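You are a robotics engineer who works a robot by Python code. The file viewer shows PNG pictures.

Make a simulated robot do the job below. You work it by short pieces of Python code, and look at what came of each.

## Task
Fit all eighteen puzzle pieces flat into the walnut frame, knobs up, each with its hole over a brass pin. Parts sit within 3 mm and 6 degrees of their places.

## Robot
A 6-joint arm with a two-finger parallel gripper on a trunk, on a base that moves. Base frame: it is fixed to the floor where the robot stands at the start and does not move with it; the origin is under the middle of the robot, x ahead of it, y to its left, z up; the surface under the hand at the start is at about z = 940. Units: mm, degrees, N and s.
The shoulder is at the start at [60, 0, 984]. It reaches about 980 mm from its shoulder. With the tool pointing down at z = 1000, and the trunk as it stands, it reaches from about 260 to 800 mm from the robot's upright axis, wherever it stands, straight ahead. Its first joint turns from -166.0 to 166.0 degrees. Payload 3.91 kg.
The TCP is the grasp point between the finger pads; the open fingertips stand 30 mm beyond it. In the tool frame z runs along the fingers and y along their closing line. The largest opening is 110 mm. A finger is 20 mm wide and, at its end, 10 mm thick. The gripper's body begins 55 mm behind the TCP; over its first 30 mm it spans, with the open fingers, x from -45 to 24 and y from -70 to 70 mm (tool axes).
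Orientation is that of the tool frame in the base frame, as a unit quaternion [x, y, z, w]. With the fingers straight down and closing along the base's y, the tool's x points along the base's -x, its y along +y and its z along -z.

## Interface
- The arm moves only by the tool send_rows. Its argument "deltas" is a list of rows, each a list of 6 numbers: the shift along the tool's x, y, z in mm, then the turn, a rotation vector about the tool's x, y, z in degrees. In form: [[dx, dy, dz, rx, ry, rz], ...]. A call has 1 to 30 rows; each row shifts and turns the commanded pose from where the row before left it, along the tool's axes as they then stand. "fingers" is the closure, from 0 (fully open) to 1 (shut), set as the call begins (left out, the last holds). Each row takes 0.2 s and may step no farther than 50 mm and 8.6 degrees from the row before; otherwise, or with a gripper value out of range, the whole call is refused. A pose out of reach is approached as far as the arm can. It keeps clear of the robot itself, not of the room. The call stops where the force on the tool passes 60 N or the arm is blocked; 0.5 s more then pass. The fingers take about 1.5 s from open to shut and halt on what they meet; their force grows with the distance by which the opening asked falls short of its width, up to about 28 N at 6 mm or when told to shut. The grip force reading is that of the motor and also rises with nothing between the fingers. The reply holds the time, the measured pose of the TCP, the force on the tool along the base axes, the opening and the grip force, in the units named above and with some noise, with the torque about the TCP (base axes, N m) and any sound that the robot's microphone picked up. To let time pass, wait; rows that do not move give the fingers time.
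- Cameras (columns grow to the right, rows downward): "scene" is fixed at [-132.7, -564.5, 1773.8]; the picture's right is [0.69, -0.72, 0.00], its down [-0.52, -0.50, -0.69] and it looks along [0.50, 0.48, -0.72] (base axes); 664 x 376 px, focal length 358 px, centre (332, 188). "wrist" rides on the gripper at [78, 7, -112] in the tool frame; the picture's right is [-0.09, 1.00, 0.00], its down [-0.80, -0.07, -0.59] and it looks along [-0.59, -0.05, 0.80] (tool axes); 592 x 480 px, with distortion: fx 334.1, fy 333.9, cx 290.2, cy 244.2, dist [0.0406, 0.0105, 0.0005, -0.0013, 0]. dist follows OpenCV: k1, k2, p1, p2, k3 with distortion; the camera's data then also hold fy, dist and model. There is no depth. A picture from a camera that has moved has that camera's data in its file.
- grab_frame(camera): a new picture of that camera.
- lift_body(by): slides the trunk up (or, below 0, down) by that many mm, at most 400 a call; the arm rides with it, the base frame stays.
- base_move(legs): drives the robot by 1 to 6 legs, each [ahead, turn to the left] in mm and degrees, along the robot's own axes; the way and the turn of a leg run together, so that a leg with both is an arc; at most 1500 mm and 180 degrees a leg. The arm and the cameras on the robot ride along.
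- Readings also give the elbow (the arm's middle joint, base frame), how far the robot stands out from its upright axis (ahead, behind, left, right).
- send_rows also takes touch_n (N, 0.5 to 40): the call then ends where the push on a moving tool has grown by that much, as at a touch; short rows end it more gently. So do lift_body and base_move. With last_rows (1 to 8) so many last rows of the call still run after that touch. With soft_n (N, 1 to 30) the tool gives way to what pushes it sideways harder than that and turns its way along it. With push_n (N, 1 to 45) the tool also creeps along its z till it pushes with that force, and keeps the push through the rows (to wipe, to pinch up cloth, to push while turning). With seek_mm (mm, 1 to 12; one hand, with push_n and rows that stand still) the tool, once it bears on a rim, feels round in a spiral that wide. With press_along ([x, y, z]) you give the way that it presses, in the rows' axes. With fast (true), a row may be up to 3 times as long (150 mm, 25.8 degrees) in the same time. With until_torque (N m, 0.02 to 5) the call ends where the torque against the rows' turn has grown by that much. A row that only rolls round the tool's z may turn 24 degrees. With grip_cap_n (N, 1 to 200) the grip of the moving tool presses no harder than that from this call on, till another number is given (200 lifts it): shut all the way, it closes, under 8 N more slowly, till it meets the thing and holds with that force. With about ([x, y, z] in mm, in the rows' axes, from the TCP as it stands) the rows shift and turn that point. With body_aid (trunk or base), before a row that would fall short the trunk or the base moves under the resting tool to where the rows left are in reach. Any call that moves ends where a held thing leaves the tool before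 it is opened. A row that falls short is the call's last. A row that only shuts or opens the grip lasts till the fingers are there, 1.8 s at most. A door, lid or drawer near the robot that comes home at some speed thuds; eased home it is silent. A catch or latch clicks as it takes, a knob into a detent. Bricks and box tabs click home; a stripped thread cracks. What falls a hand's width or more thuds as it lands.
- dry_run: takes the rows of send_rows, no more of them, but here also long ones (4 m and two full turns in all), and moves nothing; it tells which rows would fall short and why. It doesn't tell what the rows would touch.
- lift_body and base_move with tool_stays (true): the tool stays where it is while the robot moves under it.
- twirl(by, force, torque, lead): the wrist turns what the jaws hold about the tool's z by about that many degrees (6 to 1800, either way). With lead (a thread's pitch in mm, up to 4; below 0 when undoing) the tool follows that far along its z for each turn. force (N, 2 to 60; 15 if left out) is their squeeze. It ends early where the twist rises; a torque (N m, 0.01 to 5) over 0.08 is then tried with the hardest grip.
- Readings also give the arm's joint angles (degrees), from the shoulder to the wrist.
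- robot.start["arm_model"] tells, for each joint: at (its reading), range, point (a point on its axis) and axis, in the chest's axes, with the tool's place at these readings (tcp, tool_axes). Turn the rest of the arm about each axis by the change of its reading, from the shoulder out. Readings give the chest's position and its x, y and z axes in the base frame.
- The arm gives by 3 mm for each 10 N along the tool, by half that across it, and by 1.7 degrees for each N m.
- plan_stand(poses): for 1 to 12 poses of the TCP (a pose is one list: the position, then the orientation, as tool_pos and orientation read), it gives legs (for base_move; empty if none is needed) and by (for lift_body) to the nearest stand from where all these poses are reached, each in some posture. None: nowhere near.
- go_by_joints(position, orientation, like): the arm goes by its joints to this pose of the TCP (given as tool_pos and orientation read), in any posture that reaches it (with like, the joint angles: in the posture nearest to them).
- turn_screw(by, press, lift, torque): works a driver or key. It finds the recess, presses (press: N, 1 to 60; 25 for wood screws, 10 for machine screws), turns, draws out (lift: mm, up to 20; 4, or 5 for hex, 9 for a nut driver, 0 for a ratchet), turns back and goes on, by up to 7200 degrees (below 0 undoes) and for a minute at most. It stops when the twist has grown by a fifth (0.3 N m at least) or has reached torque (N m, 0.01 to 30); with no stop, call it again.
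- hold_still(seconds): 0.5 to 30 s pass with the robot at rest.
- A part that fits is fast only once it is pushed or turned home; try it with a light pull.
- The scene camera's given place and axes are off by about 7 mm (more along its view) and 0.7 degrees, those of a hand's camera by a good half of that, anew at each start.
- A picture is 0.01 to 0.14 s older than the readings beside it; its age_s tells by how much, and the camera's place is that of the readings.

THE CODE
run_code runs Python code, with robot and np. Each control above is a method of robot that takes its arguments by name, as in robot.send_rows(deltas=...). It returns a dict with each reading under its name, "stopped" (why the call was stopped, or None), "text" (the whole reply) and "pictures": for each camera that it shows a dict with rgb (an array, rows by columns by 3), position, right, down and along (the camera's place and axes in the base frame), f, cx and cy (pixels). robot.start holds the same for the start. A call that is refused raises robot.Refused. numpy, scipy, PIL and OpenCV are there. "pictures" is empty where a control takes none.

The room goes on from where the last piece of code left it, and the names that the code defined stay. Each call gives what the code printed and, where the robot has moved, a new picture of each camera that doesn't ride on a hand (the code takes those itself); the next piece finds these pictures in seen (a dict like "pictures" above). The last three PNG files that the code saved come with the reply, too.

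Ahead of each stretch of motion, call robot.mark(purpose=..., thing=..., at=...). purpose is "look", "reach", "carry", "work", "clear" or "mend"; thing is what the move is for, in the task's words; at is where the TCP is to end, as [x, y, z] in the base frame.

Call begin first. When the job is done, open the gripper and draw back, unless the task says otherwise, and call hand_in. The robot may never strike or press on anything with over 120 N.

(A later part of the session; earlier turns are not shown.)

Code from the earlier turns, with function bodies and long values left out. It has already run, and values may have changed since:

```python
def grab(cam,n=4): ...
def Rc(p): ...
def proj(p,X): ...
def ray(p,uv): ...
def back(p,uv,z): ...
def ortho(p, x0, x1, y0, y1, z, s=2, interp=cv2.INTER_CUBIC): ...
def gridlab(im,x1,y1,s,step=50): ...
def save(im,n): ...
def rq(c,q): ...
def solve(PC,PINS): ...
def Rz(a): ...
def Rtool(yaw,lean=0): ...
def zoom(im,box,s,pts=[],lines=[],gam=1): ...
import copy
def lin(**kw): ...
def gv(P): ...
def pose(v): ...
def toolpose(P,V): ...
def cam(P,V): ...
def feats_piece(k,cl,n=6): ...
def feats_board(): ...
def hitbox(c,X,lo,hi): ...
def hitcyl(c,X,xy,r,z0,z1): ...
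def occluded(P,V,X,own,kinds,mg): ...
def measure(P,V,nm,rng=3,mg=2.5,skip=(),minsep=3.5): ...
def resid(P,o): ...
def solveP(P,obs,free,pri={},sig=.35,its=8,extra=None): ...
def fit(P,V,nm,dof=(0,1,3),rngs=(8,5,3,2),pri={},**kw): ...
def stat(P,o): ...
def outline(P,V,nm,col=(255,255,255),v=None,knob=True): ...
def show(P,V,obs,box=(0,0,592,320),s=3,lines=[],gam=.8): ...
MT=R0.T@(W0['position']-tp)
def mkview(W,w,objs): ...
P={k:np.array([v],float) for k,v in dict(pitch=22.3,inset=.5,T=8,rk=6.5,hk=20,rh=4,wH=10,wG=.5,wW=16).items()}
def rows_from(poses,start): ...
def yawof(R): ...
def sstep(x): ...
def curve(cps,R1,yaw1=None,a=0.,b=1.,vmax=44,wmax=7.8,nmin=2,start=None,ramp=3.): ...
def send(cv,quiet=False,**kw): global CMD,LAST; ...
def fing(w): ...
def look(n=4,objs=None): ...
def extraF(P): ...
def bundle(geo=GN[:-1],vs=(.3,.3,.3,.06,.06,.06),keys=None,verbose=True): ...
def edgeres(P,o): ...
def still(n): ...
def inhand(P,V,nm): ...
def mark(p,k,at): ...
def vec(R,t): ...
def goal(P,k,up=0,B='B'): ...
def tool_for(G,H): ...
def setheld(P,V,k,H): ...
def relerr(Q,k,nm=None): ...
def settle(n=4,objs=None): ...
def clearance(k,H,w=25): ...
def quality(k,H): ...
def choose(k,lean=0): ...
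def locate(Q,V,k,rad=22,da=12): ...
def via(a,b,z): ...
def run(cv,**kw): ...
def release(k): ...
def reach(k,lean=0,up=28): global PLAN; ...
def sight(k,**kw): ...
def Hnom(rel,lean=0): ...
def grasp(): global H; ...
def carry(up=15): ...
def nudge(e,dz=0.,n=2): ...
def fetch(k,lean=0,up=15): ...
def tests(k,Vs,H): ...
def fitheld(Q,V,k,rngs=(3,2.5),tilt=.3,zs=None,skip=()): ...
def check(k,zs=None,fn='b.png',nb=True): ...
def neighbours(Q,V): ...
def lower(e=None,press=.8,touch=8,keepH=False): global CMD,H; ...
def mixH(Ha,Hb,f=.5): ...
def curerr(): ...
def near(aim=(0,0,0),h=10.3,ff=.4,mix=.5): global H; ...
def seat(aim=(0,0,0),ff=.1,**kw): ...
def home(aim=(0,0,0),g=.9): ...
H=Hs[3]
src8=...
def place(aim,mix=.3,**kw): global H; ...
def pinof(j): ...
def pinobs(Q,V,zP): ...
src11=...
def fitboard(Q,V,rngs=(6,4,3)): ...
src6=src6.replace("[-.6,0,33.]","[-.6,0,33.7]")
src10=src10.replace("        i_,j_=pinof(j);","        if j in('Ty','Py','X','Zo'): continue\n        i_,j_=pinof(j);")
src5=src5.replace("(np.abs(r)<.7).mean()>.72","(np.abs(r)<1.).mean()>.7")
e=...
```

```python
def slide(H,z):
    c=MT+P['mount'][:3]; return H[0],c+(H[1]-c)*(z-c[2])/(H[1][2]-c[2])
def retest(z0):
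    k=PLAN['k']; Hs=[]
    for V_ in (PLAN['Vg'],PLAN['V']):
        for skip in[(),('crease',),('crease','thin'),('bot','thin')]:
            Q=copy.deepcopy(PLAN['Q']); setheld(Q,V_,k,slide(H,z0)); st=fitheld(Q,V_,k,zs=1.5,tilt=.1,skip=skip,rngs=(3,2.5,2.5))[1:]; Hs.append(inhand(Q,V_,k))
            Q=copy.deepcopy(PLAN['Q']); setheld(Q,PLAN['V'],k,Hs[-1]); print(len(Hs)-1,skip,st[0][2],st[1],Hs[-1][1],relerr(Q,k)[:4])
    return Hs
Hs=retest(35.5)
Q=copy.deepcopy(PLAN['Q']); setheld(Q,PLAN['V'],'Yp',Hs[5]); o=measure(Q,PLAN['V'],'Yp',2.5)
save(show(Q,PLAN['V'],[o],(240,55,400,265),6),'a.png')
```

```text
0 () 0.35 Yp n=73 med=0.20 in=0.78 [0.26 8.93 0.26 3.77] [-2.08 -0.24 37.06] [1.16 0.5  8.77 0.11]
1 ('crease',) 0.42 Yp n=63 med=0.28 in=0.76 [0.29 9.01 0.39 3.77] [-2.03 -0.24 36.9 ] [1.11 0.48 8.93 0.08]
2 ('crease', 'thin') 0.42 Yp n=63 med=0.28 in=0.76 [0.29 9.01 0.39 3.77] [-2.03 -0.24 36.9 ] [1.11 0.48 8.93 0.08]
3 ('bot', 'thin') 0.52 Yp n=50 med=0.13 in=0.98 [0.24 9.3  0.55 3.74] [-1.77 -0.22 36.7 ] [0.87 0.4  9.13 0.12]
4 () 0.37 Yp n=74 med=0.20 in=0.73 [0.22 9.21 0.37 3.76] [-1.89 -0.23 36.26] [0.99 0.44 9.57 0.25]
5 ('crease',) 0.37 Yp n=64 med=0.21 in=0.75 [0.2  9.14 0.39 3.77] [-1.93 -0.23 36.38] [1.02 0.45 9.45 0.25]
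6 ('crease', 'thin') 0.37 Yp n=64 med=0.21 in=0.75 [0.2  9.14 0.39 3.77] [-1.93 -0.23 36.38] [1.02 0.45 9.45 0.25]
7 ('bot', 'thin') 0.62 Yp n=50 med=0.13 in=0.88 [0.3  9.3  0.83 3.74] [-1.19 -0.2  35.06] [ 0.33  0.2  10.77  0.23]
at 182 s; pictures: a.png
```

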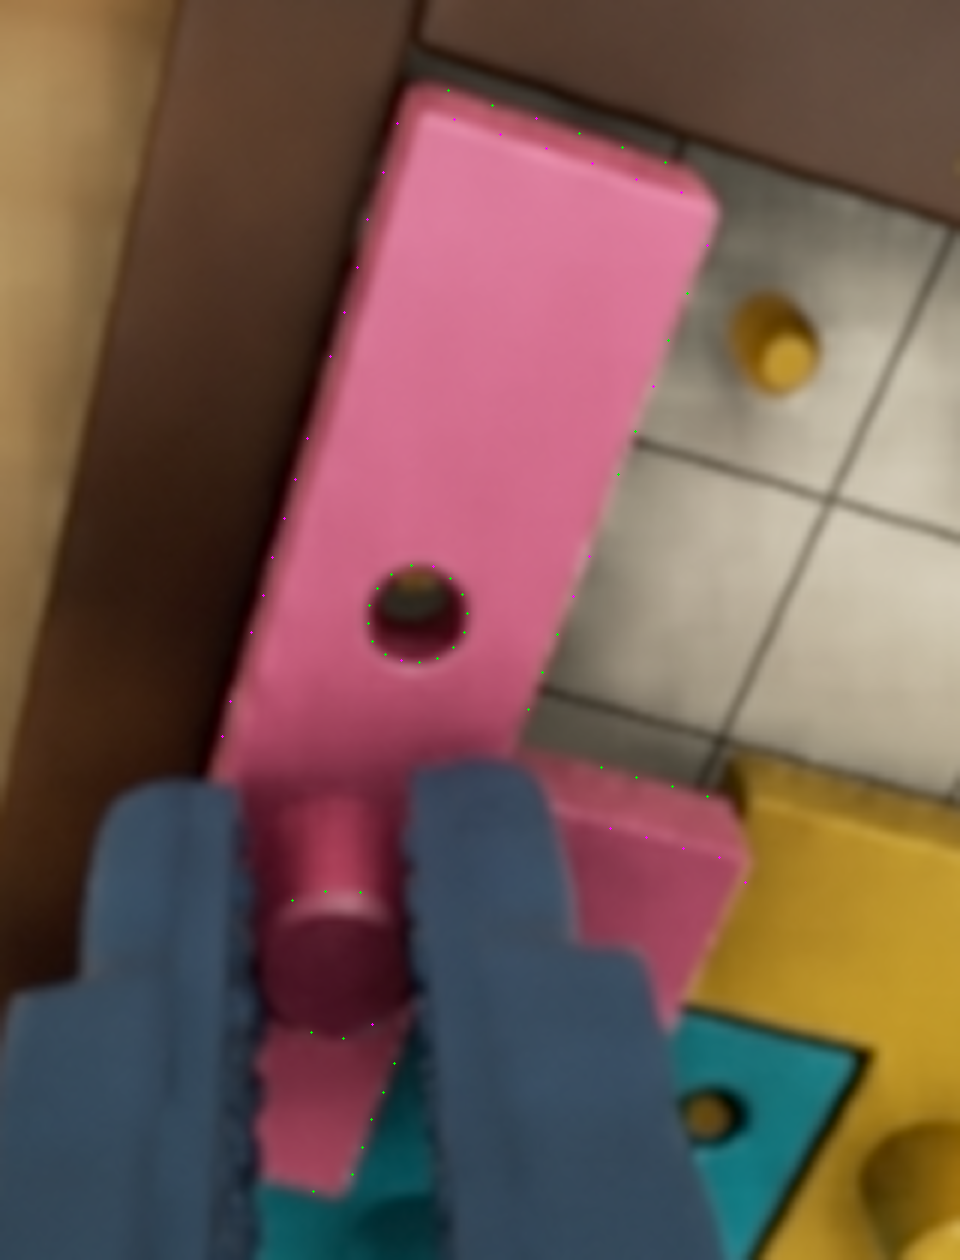

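```python
src8=src8.replace("zs=[z+press for z in (max(e[2]-1.3,10.5),11.,9.,5.5,2.) if z<e[2]]+[.6,0.]","zs=[z+press for z in (max(e[2]-1.5,min(e[2]+.3,11.)),min(e[2]+.3,11.),9.,5.5,2.)]+[.6,0.]")
src6=src6.replace("o,sd,st=fitheld(Q,V,k,tilt=.12); H=inhand","o,sd,st=fitmulti(Q,V,k); H=inhand")
src12=r'''
def fitmulti(Q,V,k):
    H0=inhand(Q,V,k); best=None
    for dz in(-2,-.7,.7):
        Q2=copy.deepcopy(Q); setheld(Q2,V,k,slide(H0,H0[1][2]+dz)); o,sd,st=fitheld(Q2,V,k,tilt=.12,zs=1.5,rngs=(3,2.5,2.5))
        sc=len(o['w'])*float(st.split('in=')[1][:4])-60*float(st.split('med=')[1][:4]); print('  try',st,inhand(Q2,V,k)[1])
        if best is None or sc>best[0]: best=(sc,Q2[k],o,sd,st)
    Q[k]=best[1]; return best[2:]
'''
exec(src6); exec(src8); exec(src11); exec(src12)
H=mixH(Hs[3],Hs[4]); H=slide(H,36.3)
e=place((-.05,.05,0),mix=0)
```

```text
t=184.0 pos [368.0, 334.7, 996.6] err [-1.86  1.08  0.41] [ 0.13 -0.1   0.31] F [0.8, -0.9, -0.6] M [-0.04, -0.02, -0.04] w 12.0 27.8  [("joints allow a turn about the tool's z of", [140.0, -200.0])]
board B n=82 med=0.06 in=1.00 [427.94 426.78 950.3   -7.24  -0.01   0.02] [0.05, 0.1, 0.16, 0.04, 0.07, 0.09] pins 0 
rigid err [-0.11 -0.03  0.25  0.15  0.28  0.02]
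held Yp n=50 med=0.15 in=0.98 [0.26 9.3  0.44 3.76] [-1.73 -0.21 36.41] [ 0.01  0.13 -0.02] [0.17, 0.08, 0.3, 0.1, 0.28, 0.25]
fit err [-0.13 -0.02  0.14  0.17  0.22  0.14]
radial -0.09 tangential 0.08
at 184 s; pictures: scene, c.png
```

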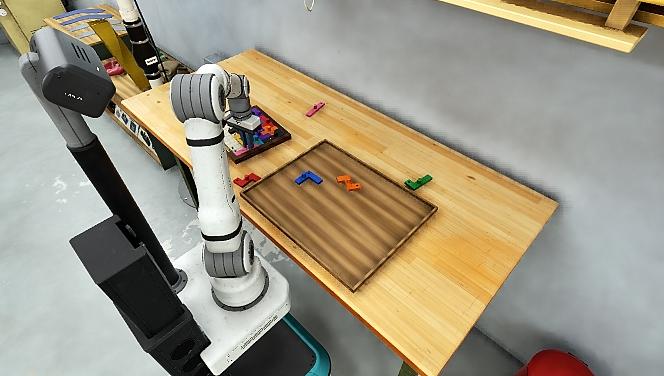

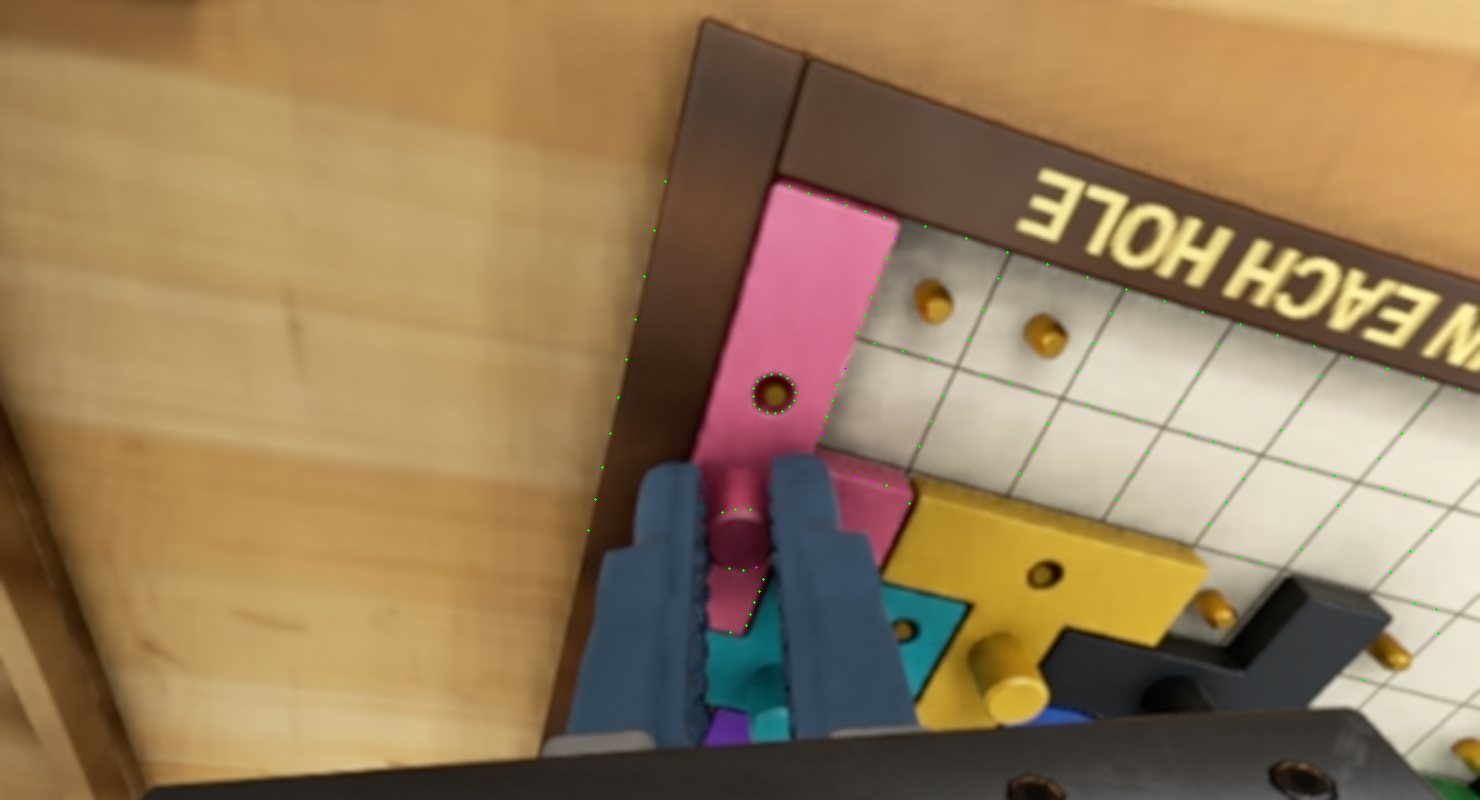

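```python
P['B'][:4]=[427.7,426.1,951.0,-7.3]
release('Yp'); P['I'][:2]+=[4,13]; e=fetch('I',9,up=14.5)
```

```text
t=184.8 pos [368.1, 334.9, 996.1] err [-1.76  1.28 -0.09] [-0.01  0.11  0.31] F [0.3, 0.1, -0.3] M [-0.01, -0.01, 0.03] w 23.9 0.1  [('mean force', [-0.2, 0.19, 0.19]), ("joints allow a turn about the tool's z of", [140.0, -200.0])]
I yaw pick/place, clearance, quality [ 23.95 -86.35  37.82   0.25]
t=187.8 pos [714.9, 363.3, 1008.2] err [-0.41  0.38 -0.86] [-0.19  0.16  0.02] F [1.1, -0.6, 0.1] M [-0.01, -0.01, 0.02] w 23.9 0.0  [("joints allow a turn about the tool's z of", [160.0, -170.0])]
seen I n=99 med=0.20 in=0.95 [0.26 9.23 0.24 3.63] [720.58 360.02 946.3   11.43] shift [ 1.01 -4.79  1.8  -1.57] [0.2, 0.07, 0.36, 0.06, 0.01, 0.01]
t=189.3 pos [715.1, 361.1, 983.5] err [-1.22  2.97  0.64] [-0.19  0.16  0.02] F [0.2, 0.2, 0.2] M [0.0, -0.04, -0.02] w 23.9 0.0  [("joints allow a turn about the tool's z of", [160.0, -170.0])]
t=190.0 pos [715.3, 361.1, 983.1] err [-1.02  2.97  0.24] [-0.19  0.16  0.02] F [-0.4, 0.3, 0.4] M [0.01, 0.04, 0.0] w 11.8 28.0  [('mean force', [0.03, -0.12, -0.1]), ("joints allow a turn about the tool's z of", [160.0, -170.0])]
  try I n=56 med=0.20 in=0.93 [0.16 9.71 1.67 3.72] [ 2.06 -0.16 35.39]
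  try I n=55 med=0.13 in=0.96 [0.07 9.23 0.29 3.72] [ 0.69 -0.25 37.22]
  try I n=55 med=0.13 in=0.96 [0.06 9.26 0.27 3.72] [ 0.64 -0.26 37.34]
held I n=55 med=0.13 in=0.96 [0.07 9.23 0.29 3.72] [ 0.69 -0.25 37.22] moved [ 0.43 -0.14 -0.34  0.07  0.    0.02] [0.23, 0.1, 0.41, 0.07, 0.12, 0.12]
t=194.4 pos [338.6, 431.8, 1010.4] err [-0.05  0.28 -1.28] [-0.26 -0.05  0.5 ] F [0.6, -0.4, -0.4] M [-0.02, 0.02, 0.02] w 11.7 27.8  [('mean force', [-0.32, -0.15, -0.87]), ("joints allow a turn about the tool's z of", [20.0, -310.0])]
board B n=41 med=0.12 in=1.00 [427.43 425.24 952.8   -7.33   0.04  -0.05] [0.07, 0.06, 0.15, 0.05, 0.09, 0.09] pins 2 [-0.02 -0.46 -0.34 -0.05]
rigid err [ 0.28  0.75 12.79  0.44 -0.41 -0.19]
held I n=55 med=0.21 in=0.95 [0.31 9.31 0.38 3.74] [ 1.1  -0.4  36.91] [ 0.09 -0.27 -0.13] [0.05, 0.19, 0.3, 0.08, 0.2, 0.29]
fit err [ 0.03  1.17 13.03  0.56 -0.7  -0.15]
    Fc n=69 med=0.12 in=1.00 [ 0.04 -0.31 -0.14] [0.04, 0.03, 0.08]
    X n=38 med=0.09 in=1.00 [-0.51 -0.66  0.61] [0.08, 0.08, 0.17]
    Fk n=72 med=0.53 in=0.65 [-0.06  0.31  0.67] [0.04, 0.05, 0.1]
    U n=60 med=0.77 in=0.42 [-0.84 -0.91  0.16] [0.08, 0.08, 0.21]
    Nb n=56 med=0.18 in=0.84 [-0.17 -0.07 -0.57] [0.08, 0.06, 0.11]
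    W n=17 med=0.13 in=1.00 [ 0.25 -0.28 -0.03] [0.09, 0.06, 0.17]
    Ty n=41 med=0.11 in=1.00 [-0.1  -0.01  0.13] [0.06, 0.05, 0.13]
at 194 s; pictures: scene, a.png, b.png
```

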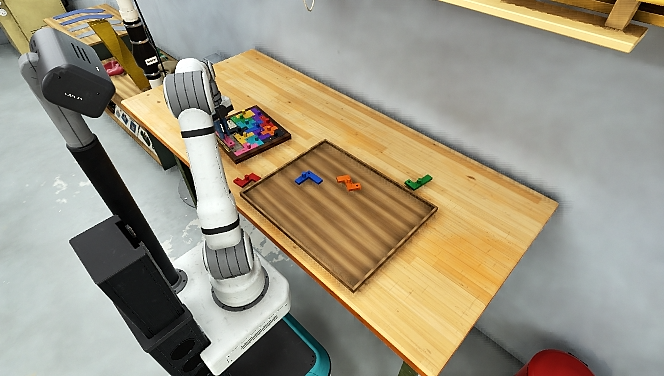

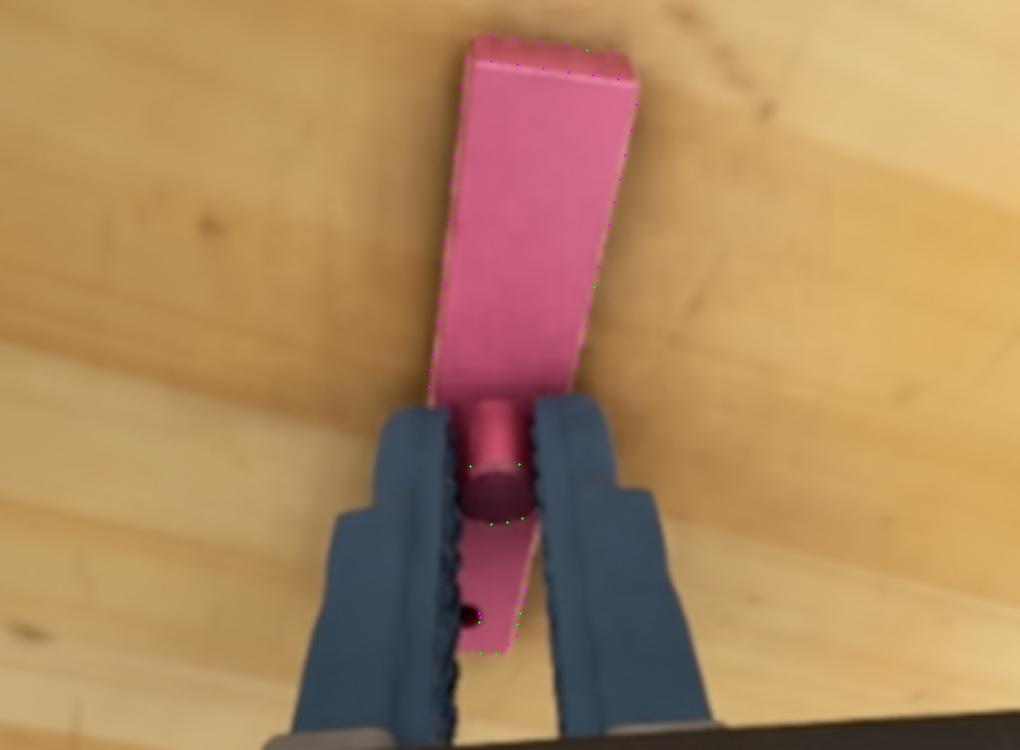

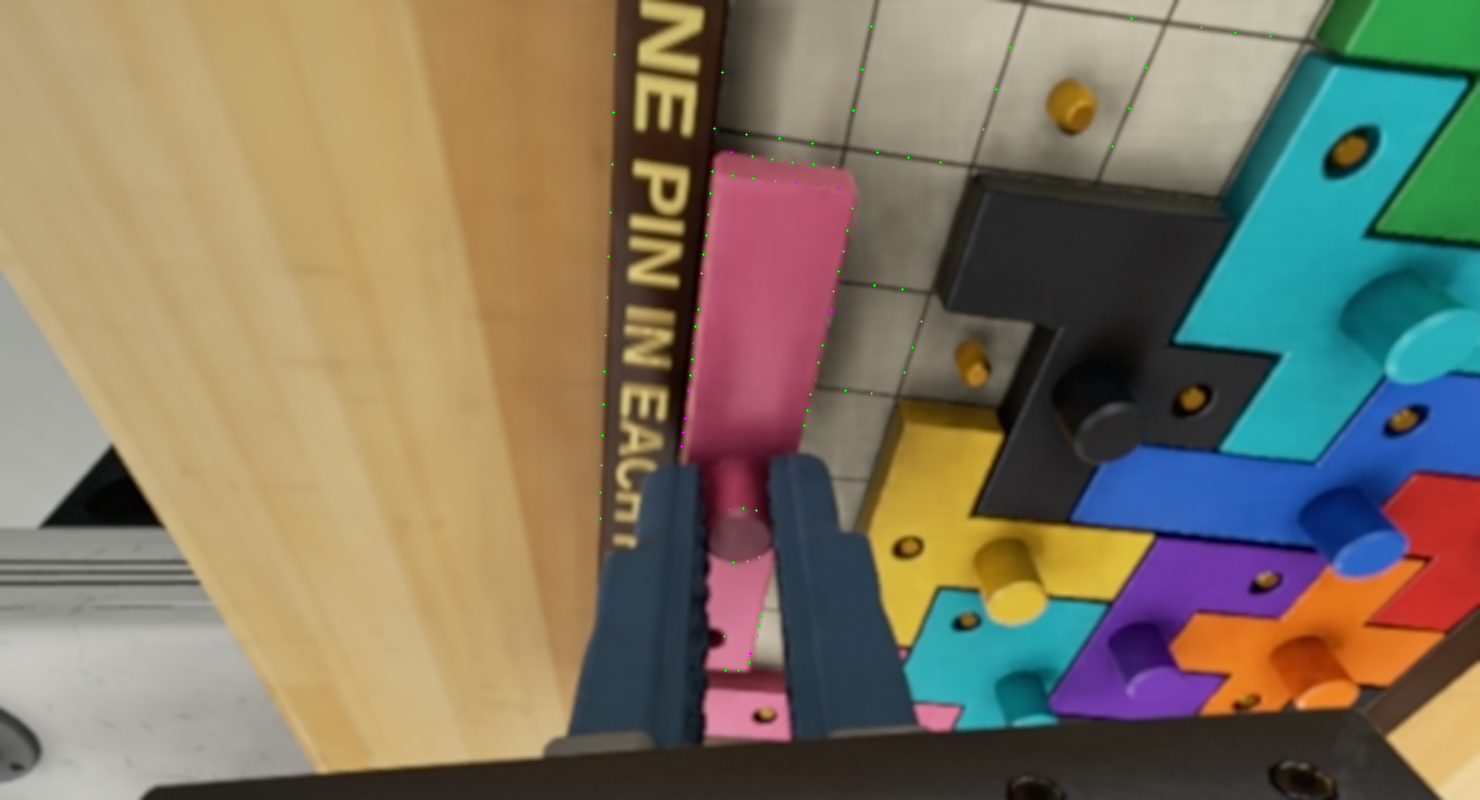

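```python
e=place((.1,0,0.05),mix=.5)
```

```text
t=196.0 pos [337.3, 431.1, 997.0] err [-1.3   0.4  -0.47] [-0.18  0.01  0.62] F [0.7, -0.2, -1.3] M [0.05, -0.03, 0.05] w 11.7 27.6  [("joints allow a turn about the tool's z of", [20.0, -310.0])]
board B n=49 med=0.13 in=0.84 [427.31 425.65 952.21  -7.39   0.04  -0.05] [0.06, 0.05, 0.14, 0.05, 0.09, 0.09] pins 1 [-0.27 -0.48]
rigid err [ 0.29 -0.4  -0.7   0.05 -0.62 -0.1 ]
held I n=35 med=0.24 in=0.83 [0.47 9.3  0.16 3.79] [ 1.   -0.28 36.94] [ 0.09 -0.09  0.36] [0.08, 0.32, 0.32, 0.11, 0.22, 0.3]
fit err [ 0.31 -0.27 -0.58 -0.32 -0.71 -0.09]
radial -0.23 tangential -0.44
at 196 s; pictures: scene, c.png
```

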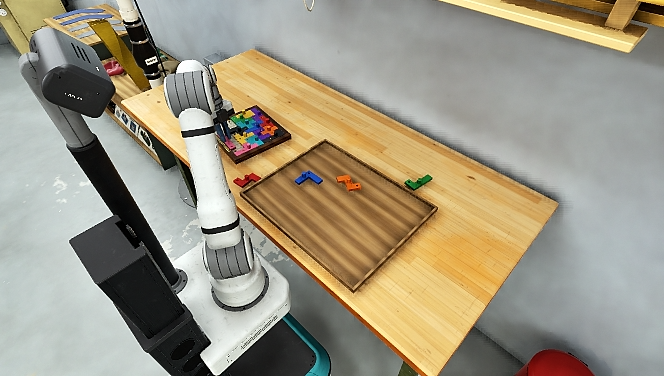

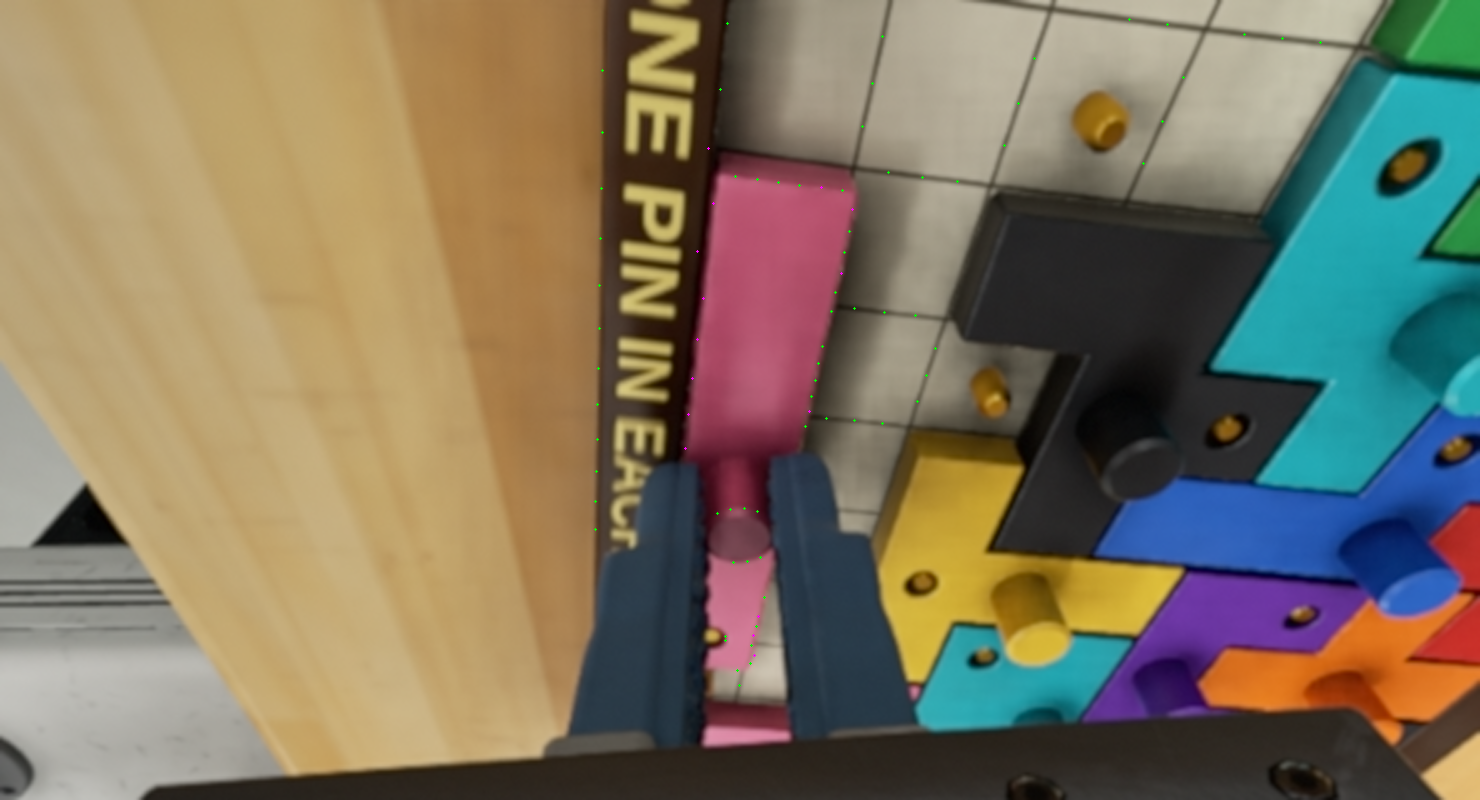

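```python
release('I'); e=fetch('Zo',up=14.5)
```

```text
t=196.8 pos [337.3, 431.2, 996.8] err [-1.3   0.5  -0.67] [-0.25 -0.08  0.54] F [0.8, -0.2, -0.9] M [0.0, 0.01, -0.01] w 23.6 0.1  [('mean force', [-0.14, 0.17, -0.24]), ("joints allow a turn about the tool's z of", [20.0, -310.0])]
Zo yaw pick/place, clearance, quality [-80.   -50.3   17.69   0.21]
t=200.4 pos [493.3, -30.2, 1014.8] err [ 1.3   0.79 -0.4 ] [-0.18  0.15  0.23] F [-0.1, -0.7, -0.1] M [-0.01, 0.0, 0.01] w 23.6 0.0  [("joints allow a turn about the tool's z of", [90.0, -240.0])]
seen Zo n=106 med=0.10 in=0.90 [0.41 9.23 0.12 3.65] [491.07 -30.35 952.11 -32.08] shift [-1.03  1.24  1.61  4.92] [0.05, 0.19, 0.38, 0.1, 0.01, 0.01]
t=201.5 pos [492.8, -30.0, 989.0] err [ 1.83 -0.24  0.19] [ 0.1  -0.23  0.14] F [0.0, -0.5, -0.1] M [-0.02, -0.01, -0.01] w 23.6 0.1  [("joints allow a turn about the tool's z of", [90.0, -240.0])]
t=202.0 pos [491.3, -30.5, 989.3] err [ 0.33 -0.74  0.49] [ 0.1  -0.23  0.14] F [-0.8, 0.3, 2.0] M [0.08, 0.01, 0.04] w 11.8 27.8  [('mean force', [-0.06, 0.56, 0.58]), ("joints allow a turn about the tool's z of", [90.0, -240.0])]
  try Zo n=61 med=0.12 in=0.97 [0.42 9.24 0.29 3.78] [ 0.04 -0.36 36.78]
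  try Zo n=61 med=0.11 in=0.98 [0.4  9.25 0.28 3.77] [-0.04 -0.35 36.96]
  try Zo n=61 med=0.12 in=0.98 [0.39 9.26 0.28 3.76] [-0.12 -0.35 37.14]
held Zo n=61 med=0.11 in=0.98 [0.4  9.25 0.28 3.77] [-0.04 -0.35 36.96] moved [-0.33  0.58 -0.26  0.14 -0.02  0.01] [0.07, 0.21, 0.45, 0.13, 0.12, 0.12]
t=206.1 pos [364.7, 468.9, 1011.3] err [-1.89  1.37 -0.46] [-0.26  0.    0.07] F [-0.6, 0.2, -1.1] M [-0.02, -0.01, -0.01] w 11.8 27.8  [('mean force', [-0.08, 0.28, -0.77]), ("joints allow a turn about the tool's z of", [60.0, -280.0])]
board B n=72 med=0.10 in=0.85 [428.4  424.73 952.67  -7.32   0.04  -0.02] [0.1, 0.04, 0.22, 0.04, 0.09, 0.1] pins 2 [-0.01 -0.36  0.28 -0.6 ]
rigid err [-0.83  1.16 12.82  0.11 -0.45  0.01]
held Zo n=59 med=0.18 in=0.88 [0.32 9.31 0.64 3.75] [-0.   -0.27 36.99] [-0.04  0.09  0.06] [0.11, 0.12, 0.3, 0.14, 0.23, 0.28]
fit err [-0.79  1.25 12.79  0.05 -0.35  0.05]
    Fc n=46 med=0.13 in=1.00 [-0.1  -0.34 -0.21] [0.09, 0.05, 0.14]
    Np n=39 med=0.12 in=0.90 [0.23 0.32 0.95] [0.11, 0.1, 0.19]
    W n=74 med=0.20 in=0.85 [ 0.03 -0.18 -0.15] [0.05, 0.04, 0.1]
    Py n=69 med=0.19 in=1.00 [ 0.59 -0.03  0.41] [0.06, 0.03, 0.08]
    I n=32 med=0.33 in=0.94 [-0.35 -0.11 -0.08] [0.07, 0.11, 0.09]
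at 206 s; pictures: scene, a.png, b.png
```

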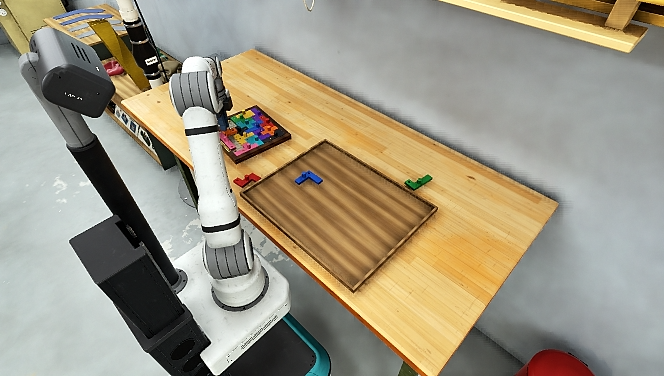

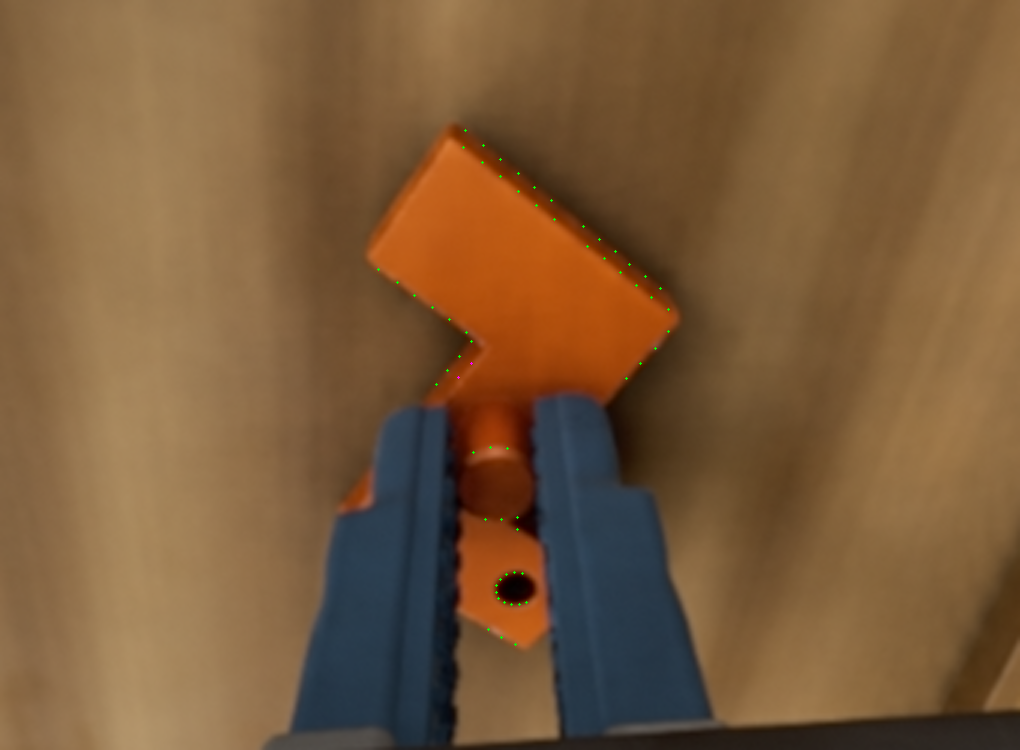

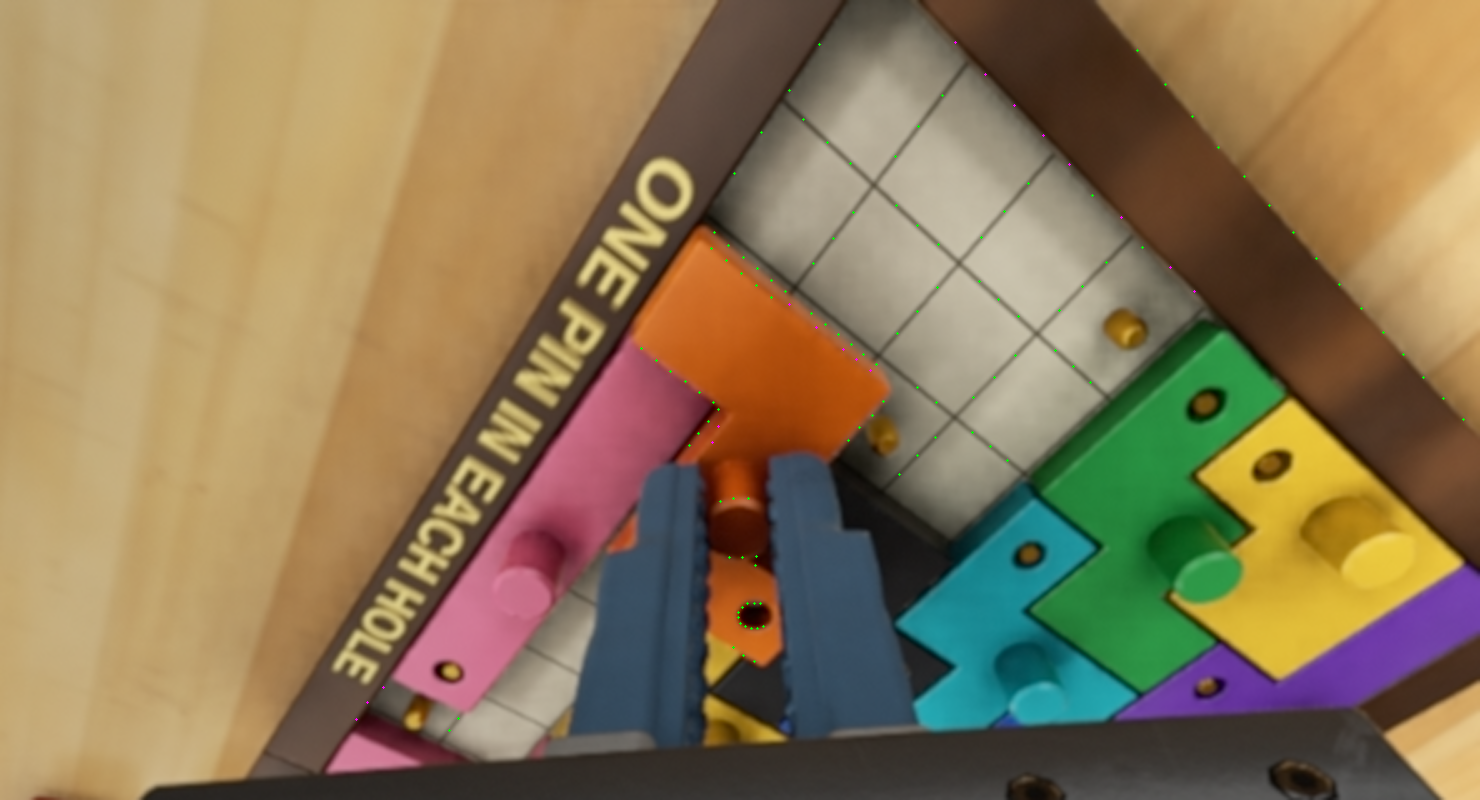

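```python
e=place((-.15,0,0),mix=.4)
```

```text
t=207.7 pos [365.5, 467.1, 998.9] err [-1.68  0.72  1.24] [-0.15 -0.05  0.16] F [1.2, 1.8, 0.4] M [0.11, -0.04, 0.02] w 11.8 28.1  [("joints allow a turn about the tool's z of", [60.0, -280.0])]
board B n=69 med=0.19 in=0.91 [428.56 425.75 950.37  -7.41   0.01  -0.03] [0.11, 0.04, 0.2, 0.05, 0.09, 0.1] pins 2 [-0.16 -0.42  0.48 -0.55]
rigid err [-0.15 -0.97  1.04  0.08 -0.28  0.03]
held Zo n=45 med=0.23 in=0.91 [0.41 9.3  0.59 3.67] [ 0.16 -0.28 36.8 ] [ 0.03 -0.31 -0.06] [0.15, 0.2, 0.32, 0.16, 0.24, 0.28]
fit err [-0.25 -0.8   1.22  0.14 -0.53 -0.16]
radial -0.94 tangential -0.29
at 208 s; pictures: scene, c.png
```

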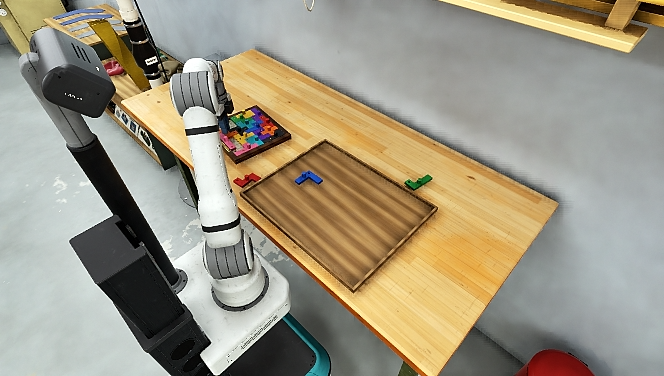

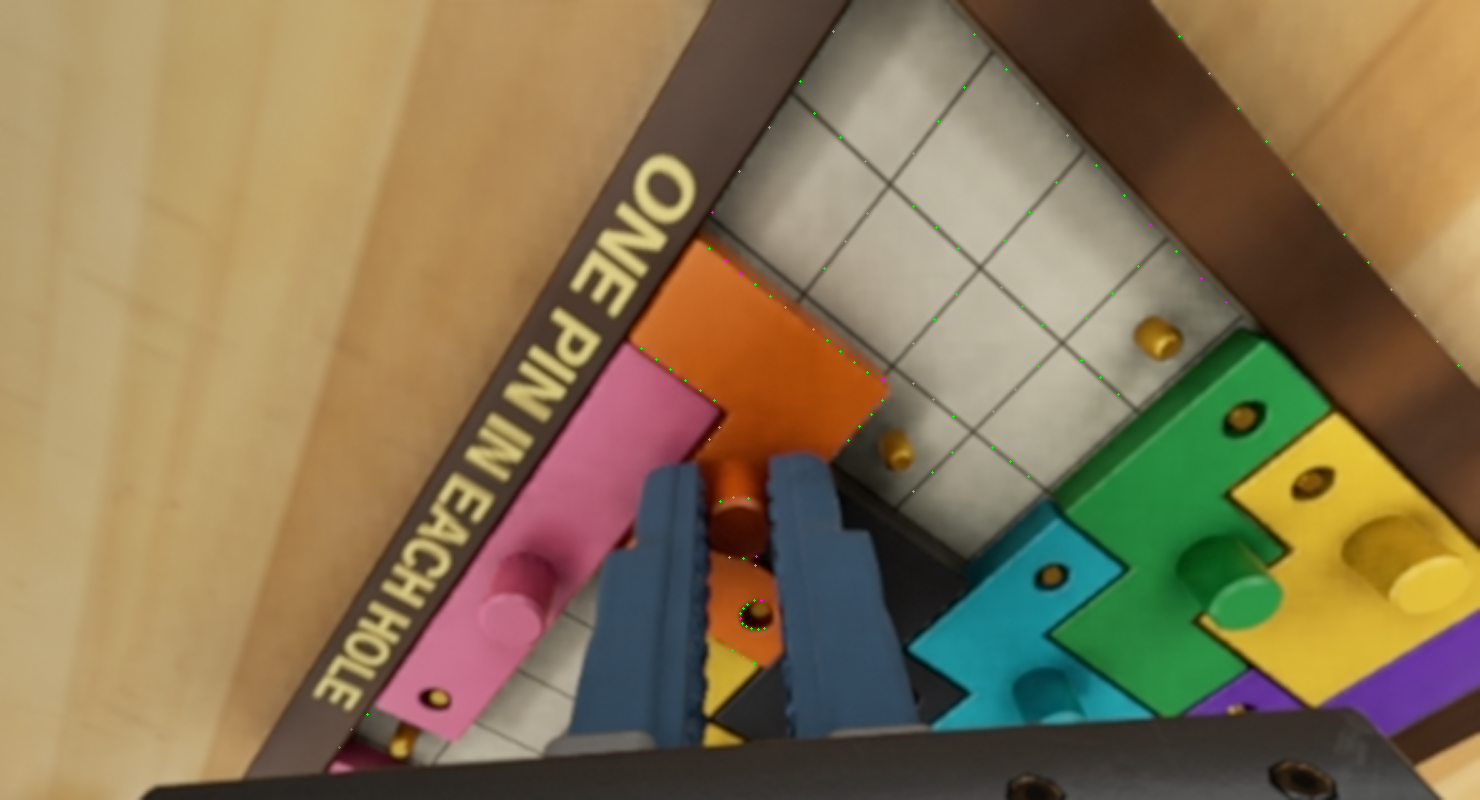

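```python
e=home(aim=(0,.1,0))
if abs(e[2])<1.0:
    release('Zo'); e=fetch('Lg',up=15)
```

```text
t=208.2 pos [365.3, 465.9, 997.2] err [-2.14 -1.41  1.18] [-0.1   0.05  0.11] F [2.2, -2.7, 2.6] M [0.06, -0.02, -0.03] w 11.8 27.5  [("joints allow a turn about the tool's z of", [60.0, -280.0])]
[-56.9, 25.8, 0.0, 89.7, -0.1, 64.6, 112.0]
board B n=97 med=0.11 in=0.90 [428.73 426.82 950.02  -7.31   0.    -0.04] [0.06, 0.04, 0.17, 0.03, 0.09, 0.09] pins 2 [-0.2  -0.39  0.32 -0.66]
rigid err [-0.04 -0.99 -0.24  0.05 -0.32  0.11]
held Zo n=45 med=0.20 in=0.87 [0.4  9.3  0.65 3.72] [ 0.22 -0.26 36.94] [-0.03 -0.03 -0.27] [0.15, 0.2, 0.33, 0.16, 0.26, 0.28]
fit err [-0.16 -0.77 -0.2   0.31 -0.32  0.07]
t=209.4 pos [365.4, 466.0, 997.0] err [-2.04 -1.31  0.98] [-0.1   0.05  0.21] F [-0.1, 0.9, 0.5] M [0.01, 0.0, 0.0] w 23.9 0.1  [('mean force', [0.22, -0.07, 0.26]), ("joints allow a turn about the tool's z of", [60.0, -280.0])]
Lg yaw pick/place, clearance, quality [-75.    16.7   19.23   0.19]
t=214.1 pos [652.4, -190.5, 1008.1] err [ 1.26  2.41 -1.1 ] [-0.23 -0.11  0.53] F [0.9, -0.5, 0.2] M [-0.04, 0.03, 0.01] w 23.9 0.0  [("joints allow a turn about the tool's z of", [110.0, -230.0])]
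seen Lg n=114 med=0.13 in=0.88 [0.59 9.47 0.31 3.8 ] [ 649.4  -194.21  946.73   -8.59] shift [-1.9  -0.72  2.23  0.41] [0.05, 0.14, 0.33, 0.08, 0.01, 0.01]
t=215.4 pos [650.9, -191.8, 982.9] err [ 1.65  1.83 -0.53] [-0.23 -0.11  0.53] F [0.2, 0.5, 0.0] M [0.02, 0.0, -0.03] w 23.9 0.0  [("joints allow a turn about the tool's z of", [110.0, -230.0])]
t=216.2 pos [650.7, -191.8, 982.8] err [ 1.45  1.83 -0.63] [-0.23 -0.11  0.53] F [-0.2, -0.1, 0.1] M [-0.01, -0.03, 0.01] w 11.9 27.9  [('mean force', [0.06, -0.2, 0.25]), ("joints allow a turn about the tool's z of", [110.0, -230.0])]
  try Lg n=89 med=0.12 in=0.91 [0.57 9.51 0.36 3.8 ] [-0.11 -0.26 36.56]
  try Lg n=89 med=0.12 in=0.91 [0.56 9.49 0.37 3.8 ] [-0.13 -0.26 36.6 ]
  try Lg n=89 med=0.12 in=0.92 [0.55 9.48 0.37 3.8 ] [-0.14 -0.26 36.65]
held Lg n=89 med=0.12 in=0.92 [0.55 9.48 0.37 3.8 ] [-0.14 -0.26 36.65] moved [-0.47  0.28  0.05  0.05  0.01  0.  ] [0.04, 0.13, 0.25, 0.08, 0.12, 0.11]
t=220.9 pos [352.9, 379.6, 1011.4] err [-2.01 -0.47 -0.55] [-0.26  0.19  0.08] F [0.7, 0.8, -0.4] M [-0.05, -0.05, 0.0] w 11.9 28.1  [('mean force', [0.02, -0.29, -1.1]), ("joints allow a turn about the tool's z of", [130.0, -200.0])]
board B n=54 med=0.12 in=1.00 [429.5  427.83 951.99  -7.21  -0.12   0.05] [0.08, 0.07, 0.15, 0.04, 0.07, 0.09] pins 2 [-0.42 -0.13 -0.06 -0.37]
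rigid err [-1.74 -2.02 13.84  0.17  0.05  0.25]
held Lg n=87 med=0.13 in=0.95 [0.43 9.4  0.18 3.81] [-0.31 -0.2  36.98] [0.25 0.11 0.15] [0.13, 0.04, 0.25, 0.08, 0.18, 0.26]
fit err [-1.62 -1.9  13.5   0.02 -0.22  0.25]
    Pc n=20 med=0.11 in=0.85 [-0.42 -0.25  0.02] [0.14, 0.09, 0.29]
    Yp n=51 med=0.13 in=1.00 [-0.51 -0.45 -0.01] [0.05, 0.04, 0.08]
    I n=77 med=0.28 in=0.88 [-0.51 -0.09  0.02] [0.03, 0.07, 0.05]
    Zo n=51 med=0.19 in=0.88 [-0.1  -0.35  0.82] [0.05, 0.06, 0.12]
at 221 s; pictures: scene, a.png, b.png
```

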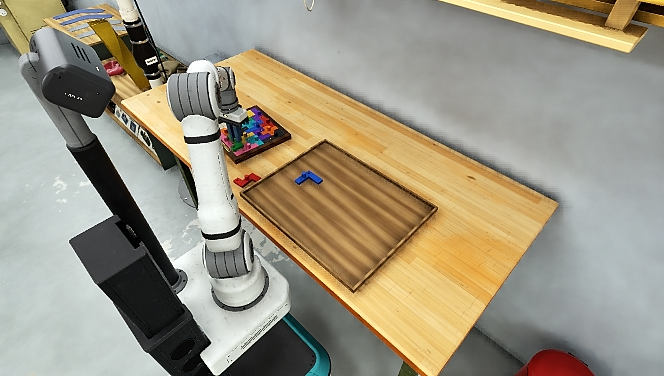

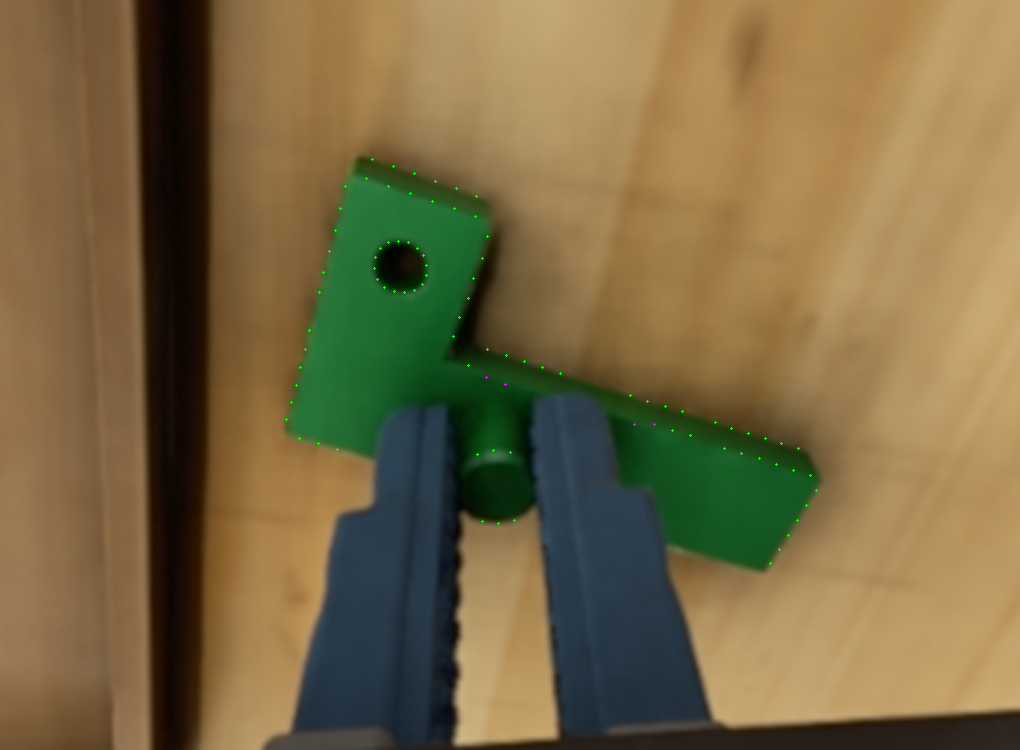

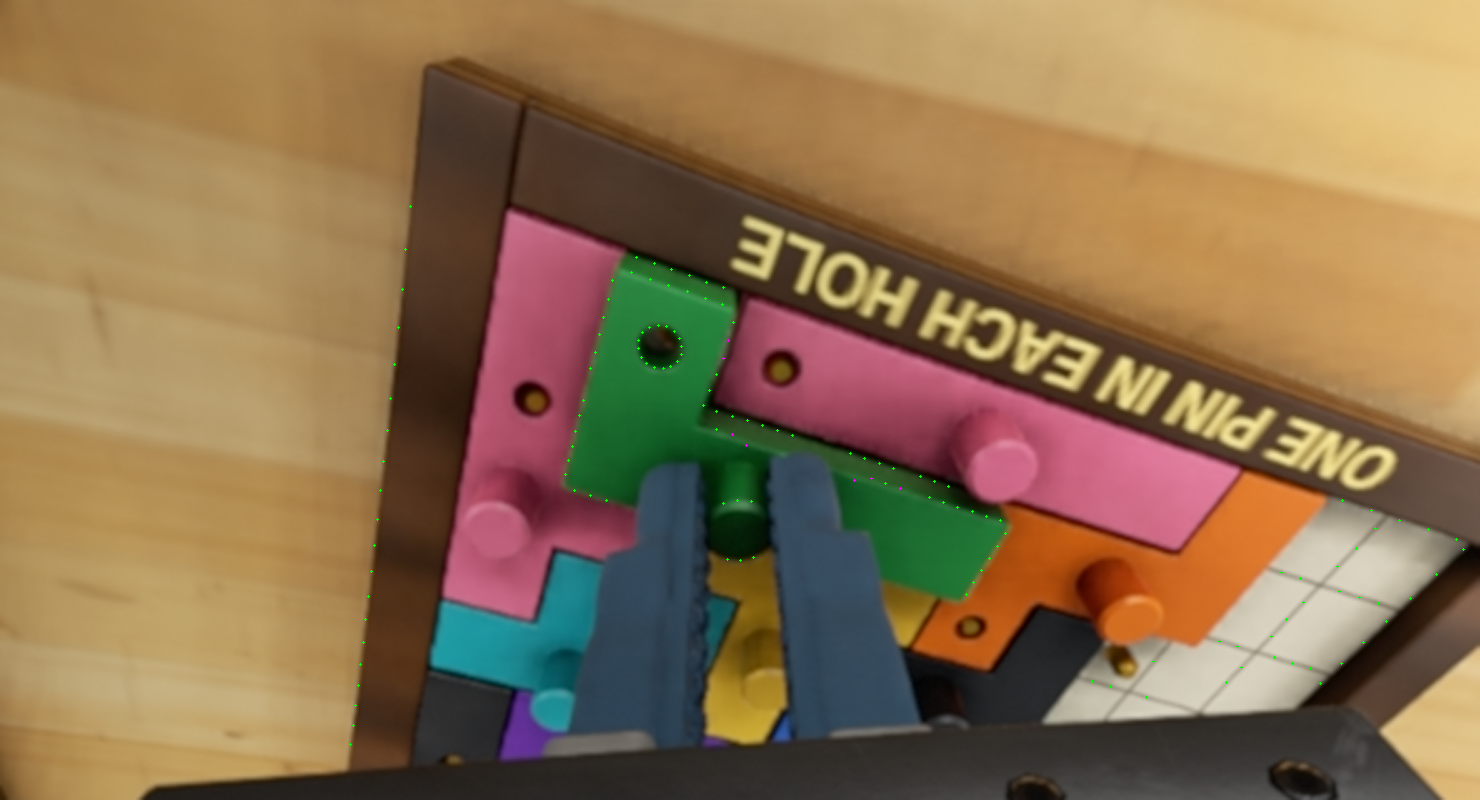

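```python
P['B'][:3]=[429.0,427.3,951.6]
aim=(-.2,-.2,0)
e=near(aim,h=11,ff=0,mix=.3)
if np.hypot(e[0]-aim[0],e[1]-aim[1])<1.2: e=seat(aim,ff=.1,press=1.7)
```

```text
t=221.7 pos [355.3, 381.5, 1009.1] err [-1.33 -0.15 -0.11] [-0.26  0.19  0.2 ] F [0.6, -0.5, 0.0] M [0.0, 0.03, -0.01] w 11.9 27.6  [("joints allow a turn about the tool's z of", [130.0, -200.0])]
board B n=53 med=0.13 in=1.00 [428.77 428.02 951.69  -7.32  -0.08   0.02] [0.07, 0.07, 0.14, 0.04, 0.07, 0.09] pins 2 [-0.5  -0.09  0.04 -0.21]
rigid err [ 0.71 -0.33 11.38  0.09  0.02  0.21]
held Lg n=88 med=0.10 in=0.99 [0.42 9.28 0.28 3.8 ] [-0.19 -0.27 36.9 ] [0.08 0.06 0.03] [0.12, 0.04, 0.24, 0.08, 0.18, 0.26]
fit err [ 0.71 -0.36 11.23  0.07 -0.08  0.23]
step radial 2.30 tang -0.38 -> left radial 0.35 tangential -0.85
t=223.5 pos [354.3, 382.2, 996.8] err [-1.51  0.22  0.67] [-0.1  -0.13  0.64] F [0.8, -0.9, 0.1] M [0.03, -0.04, 0.03] w 11.9 28.0  [("joints allow a turn about the tool's z of", [130.0, -200.0])]
board B n=41 med=0.12 in=0.93 [429.07 427.28 950.58  -7.21  -0.12   0.02] [0.08, 0.07, 0.15, 0.04, 0.07, 0.09] pins 2 [-0.45 -0.05 -0.02 -0.18]
rigid err [-0.55  0.72 -0.62  0.2   0.06  0.08]
held Lg n=64 med=0.32 in=0.58 [ 0.09  9.3  -0.34  3.77] [-0.98 -0.18 36.51] [-0.05 -0.27 -0.43] [0.15, 0.05, 0.27, 0.14, 0.19, 0.28]
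fit err [ 0.14  1.1  -0.38  0.63  0.22 -0.15]
radial 0.34 tangential 0.84
at 224 s; pictures: scene, b.png, c.png
```

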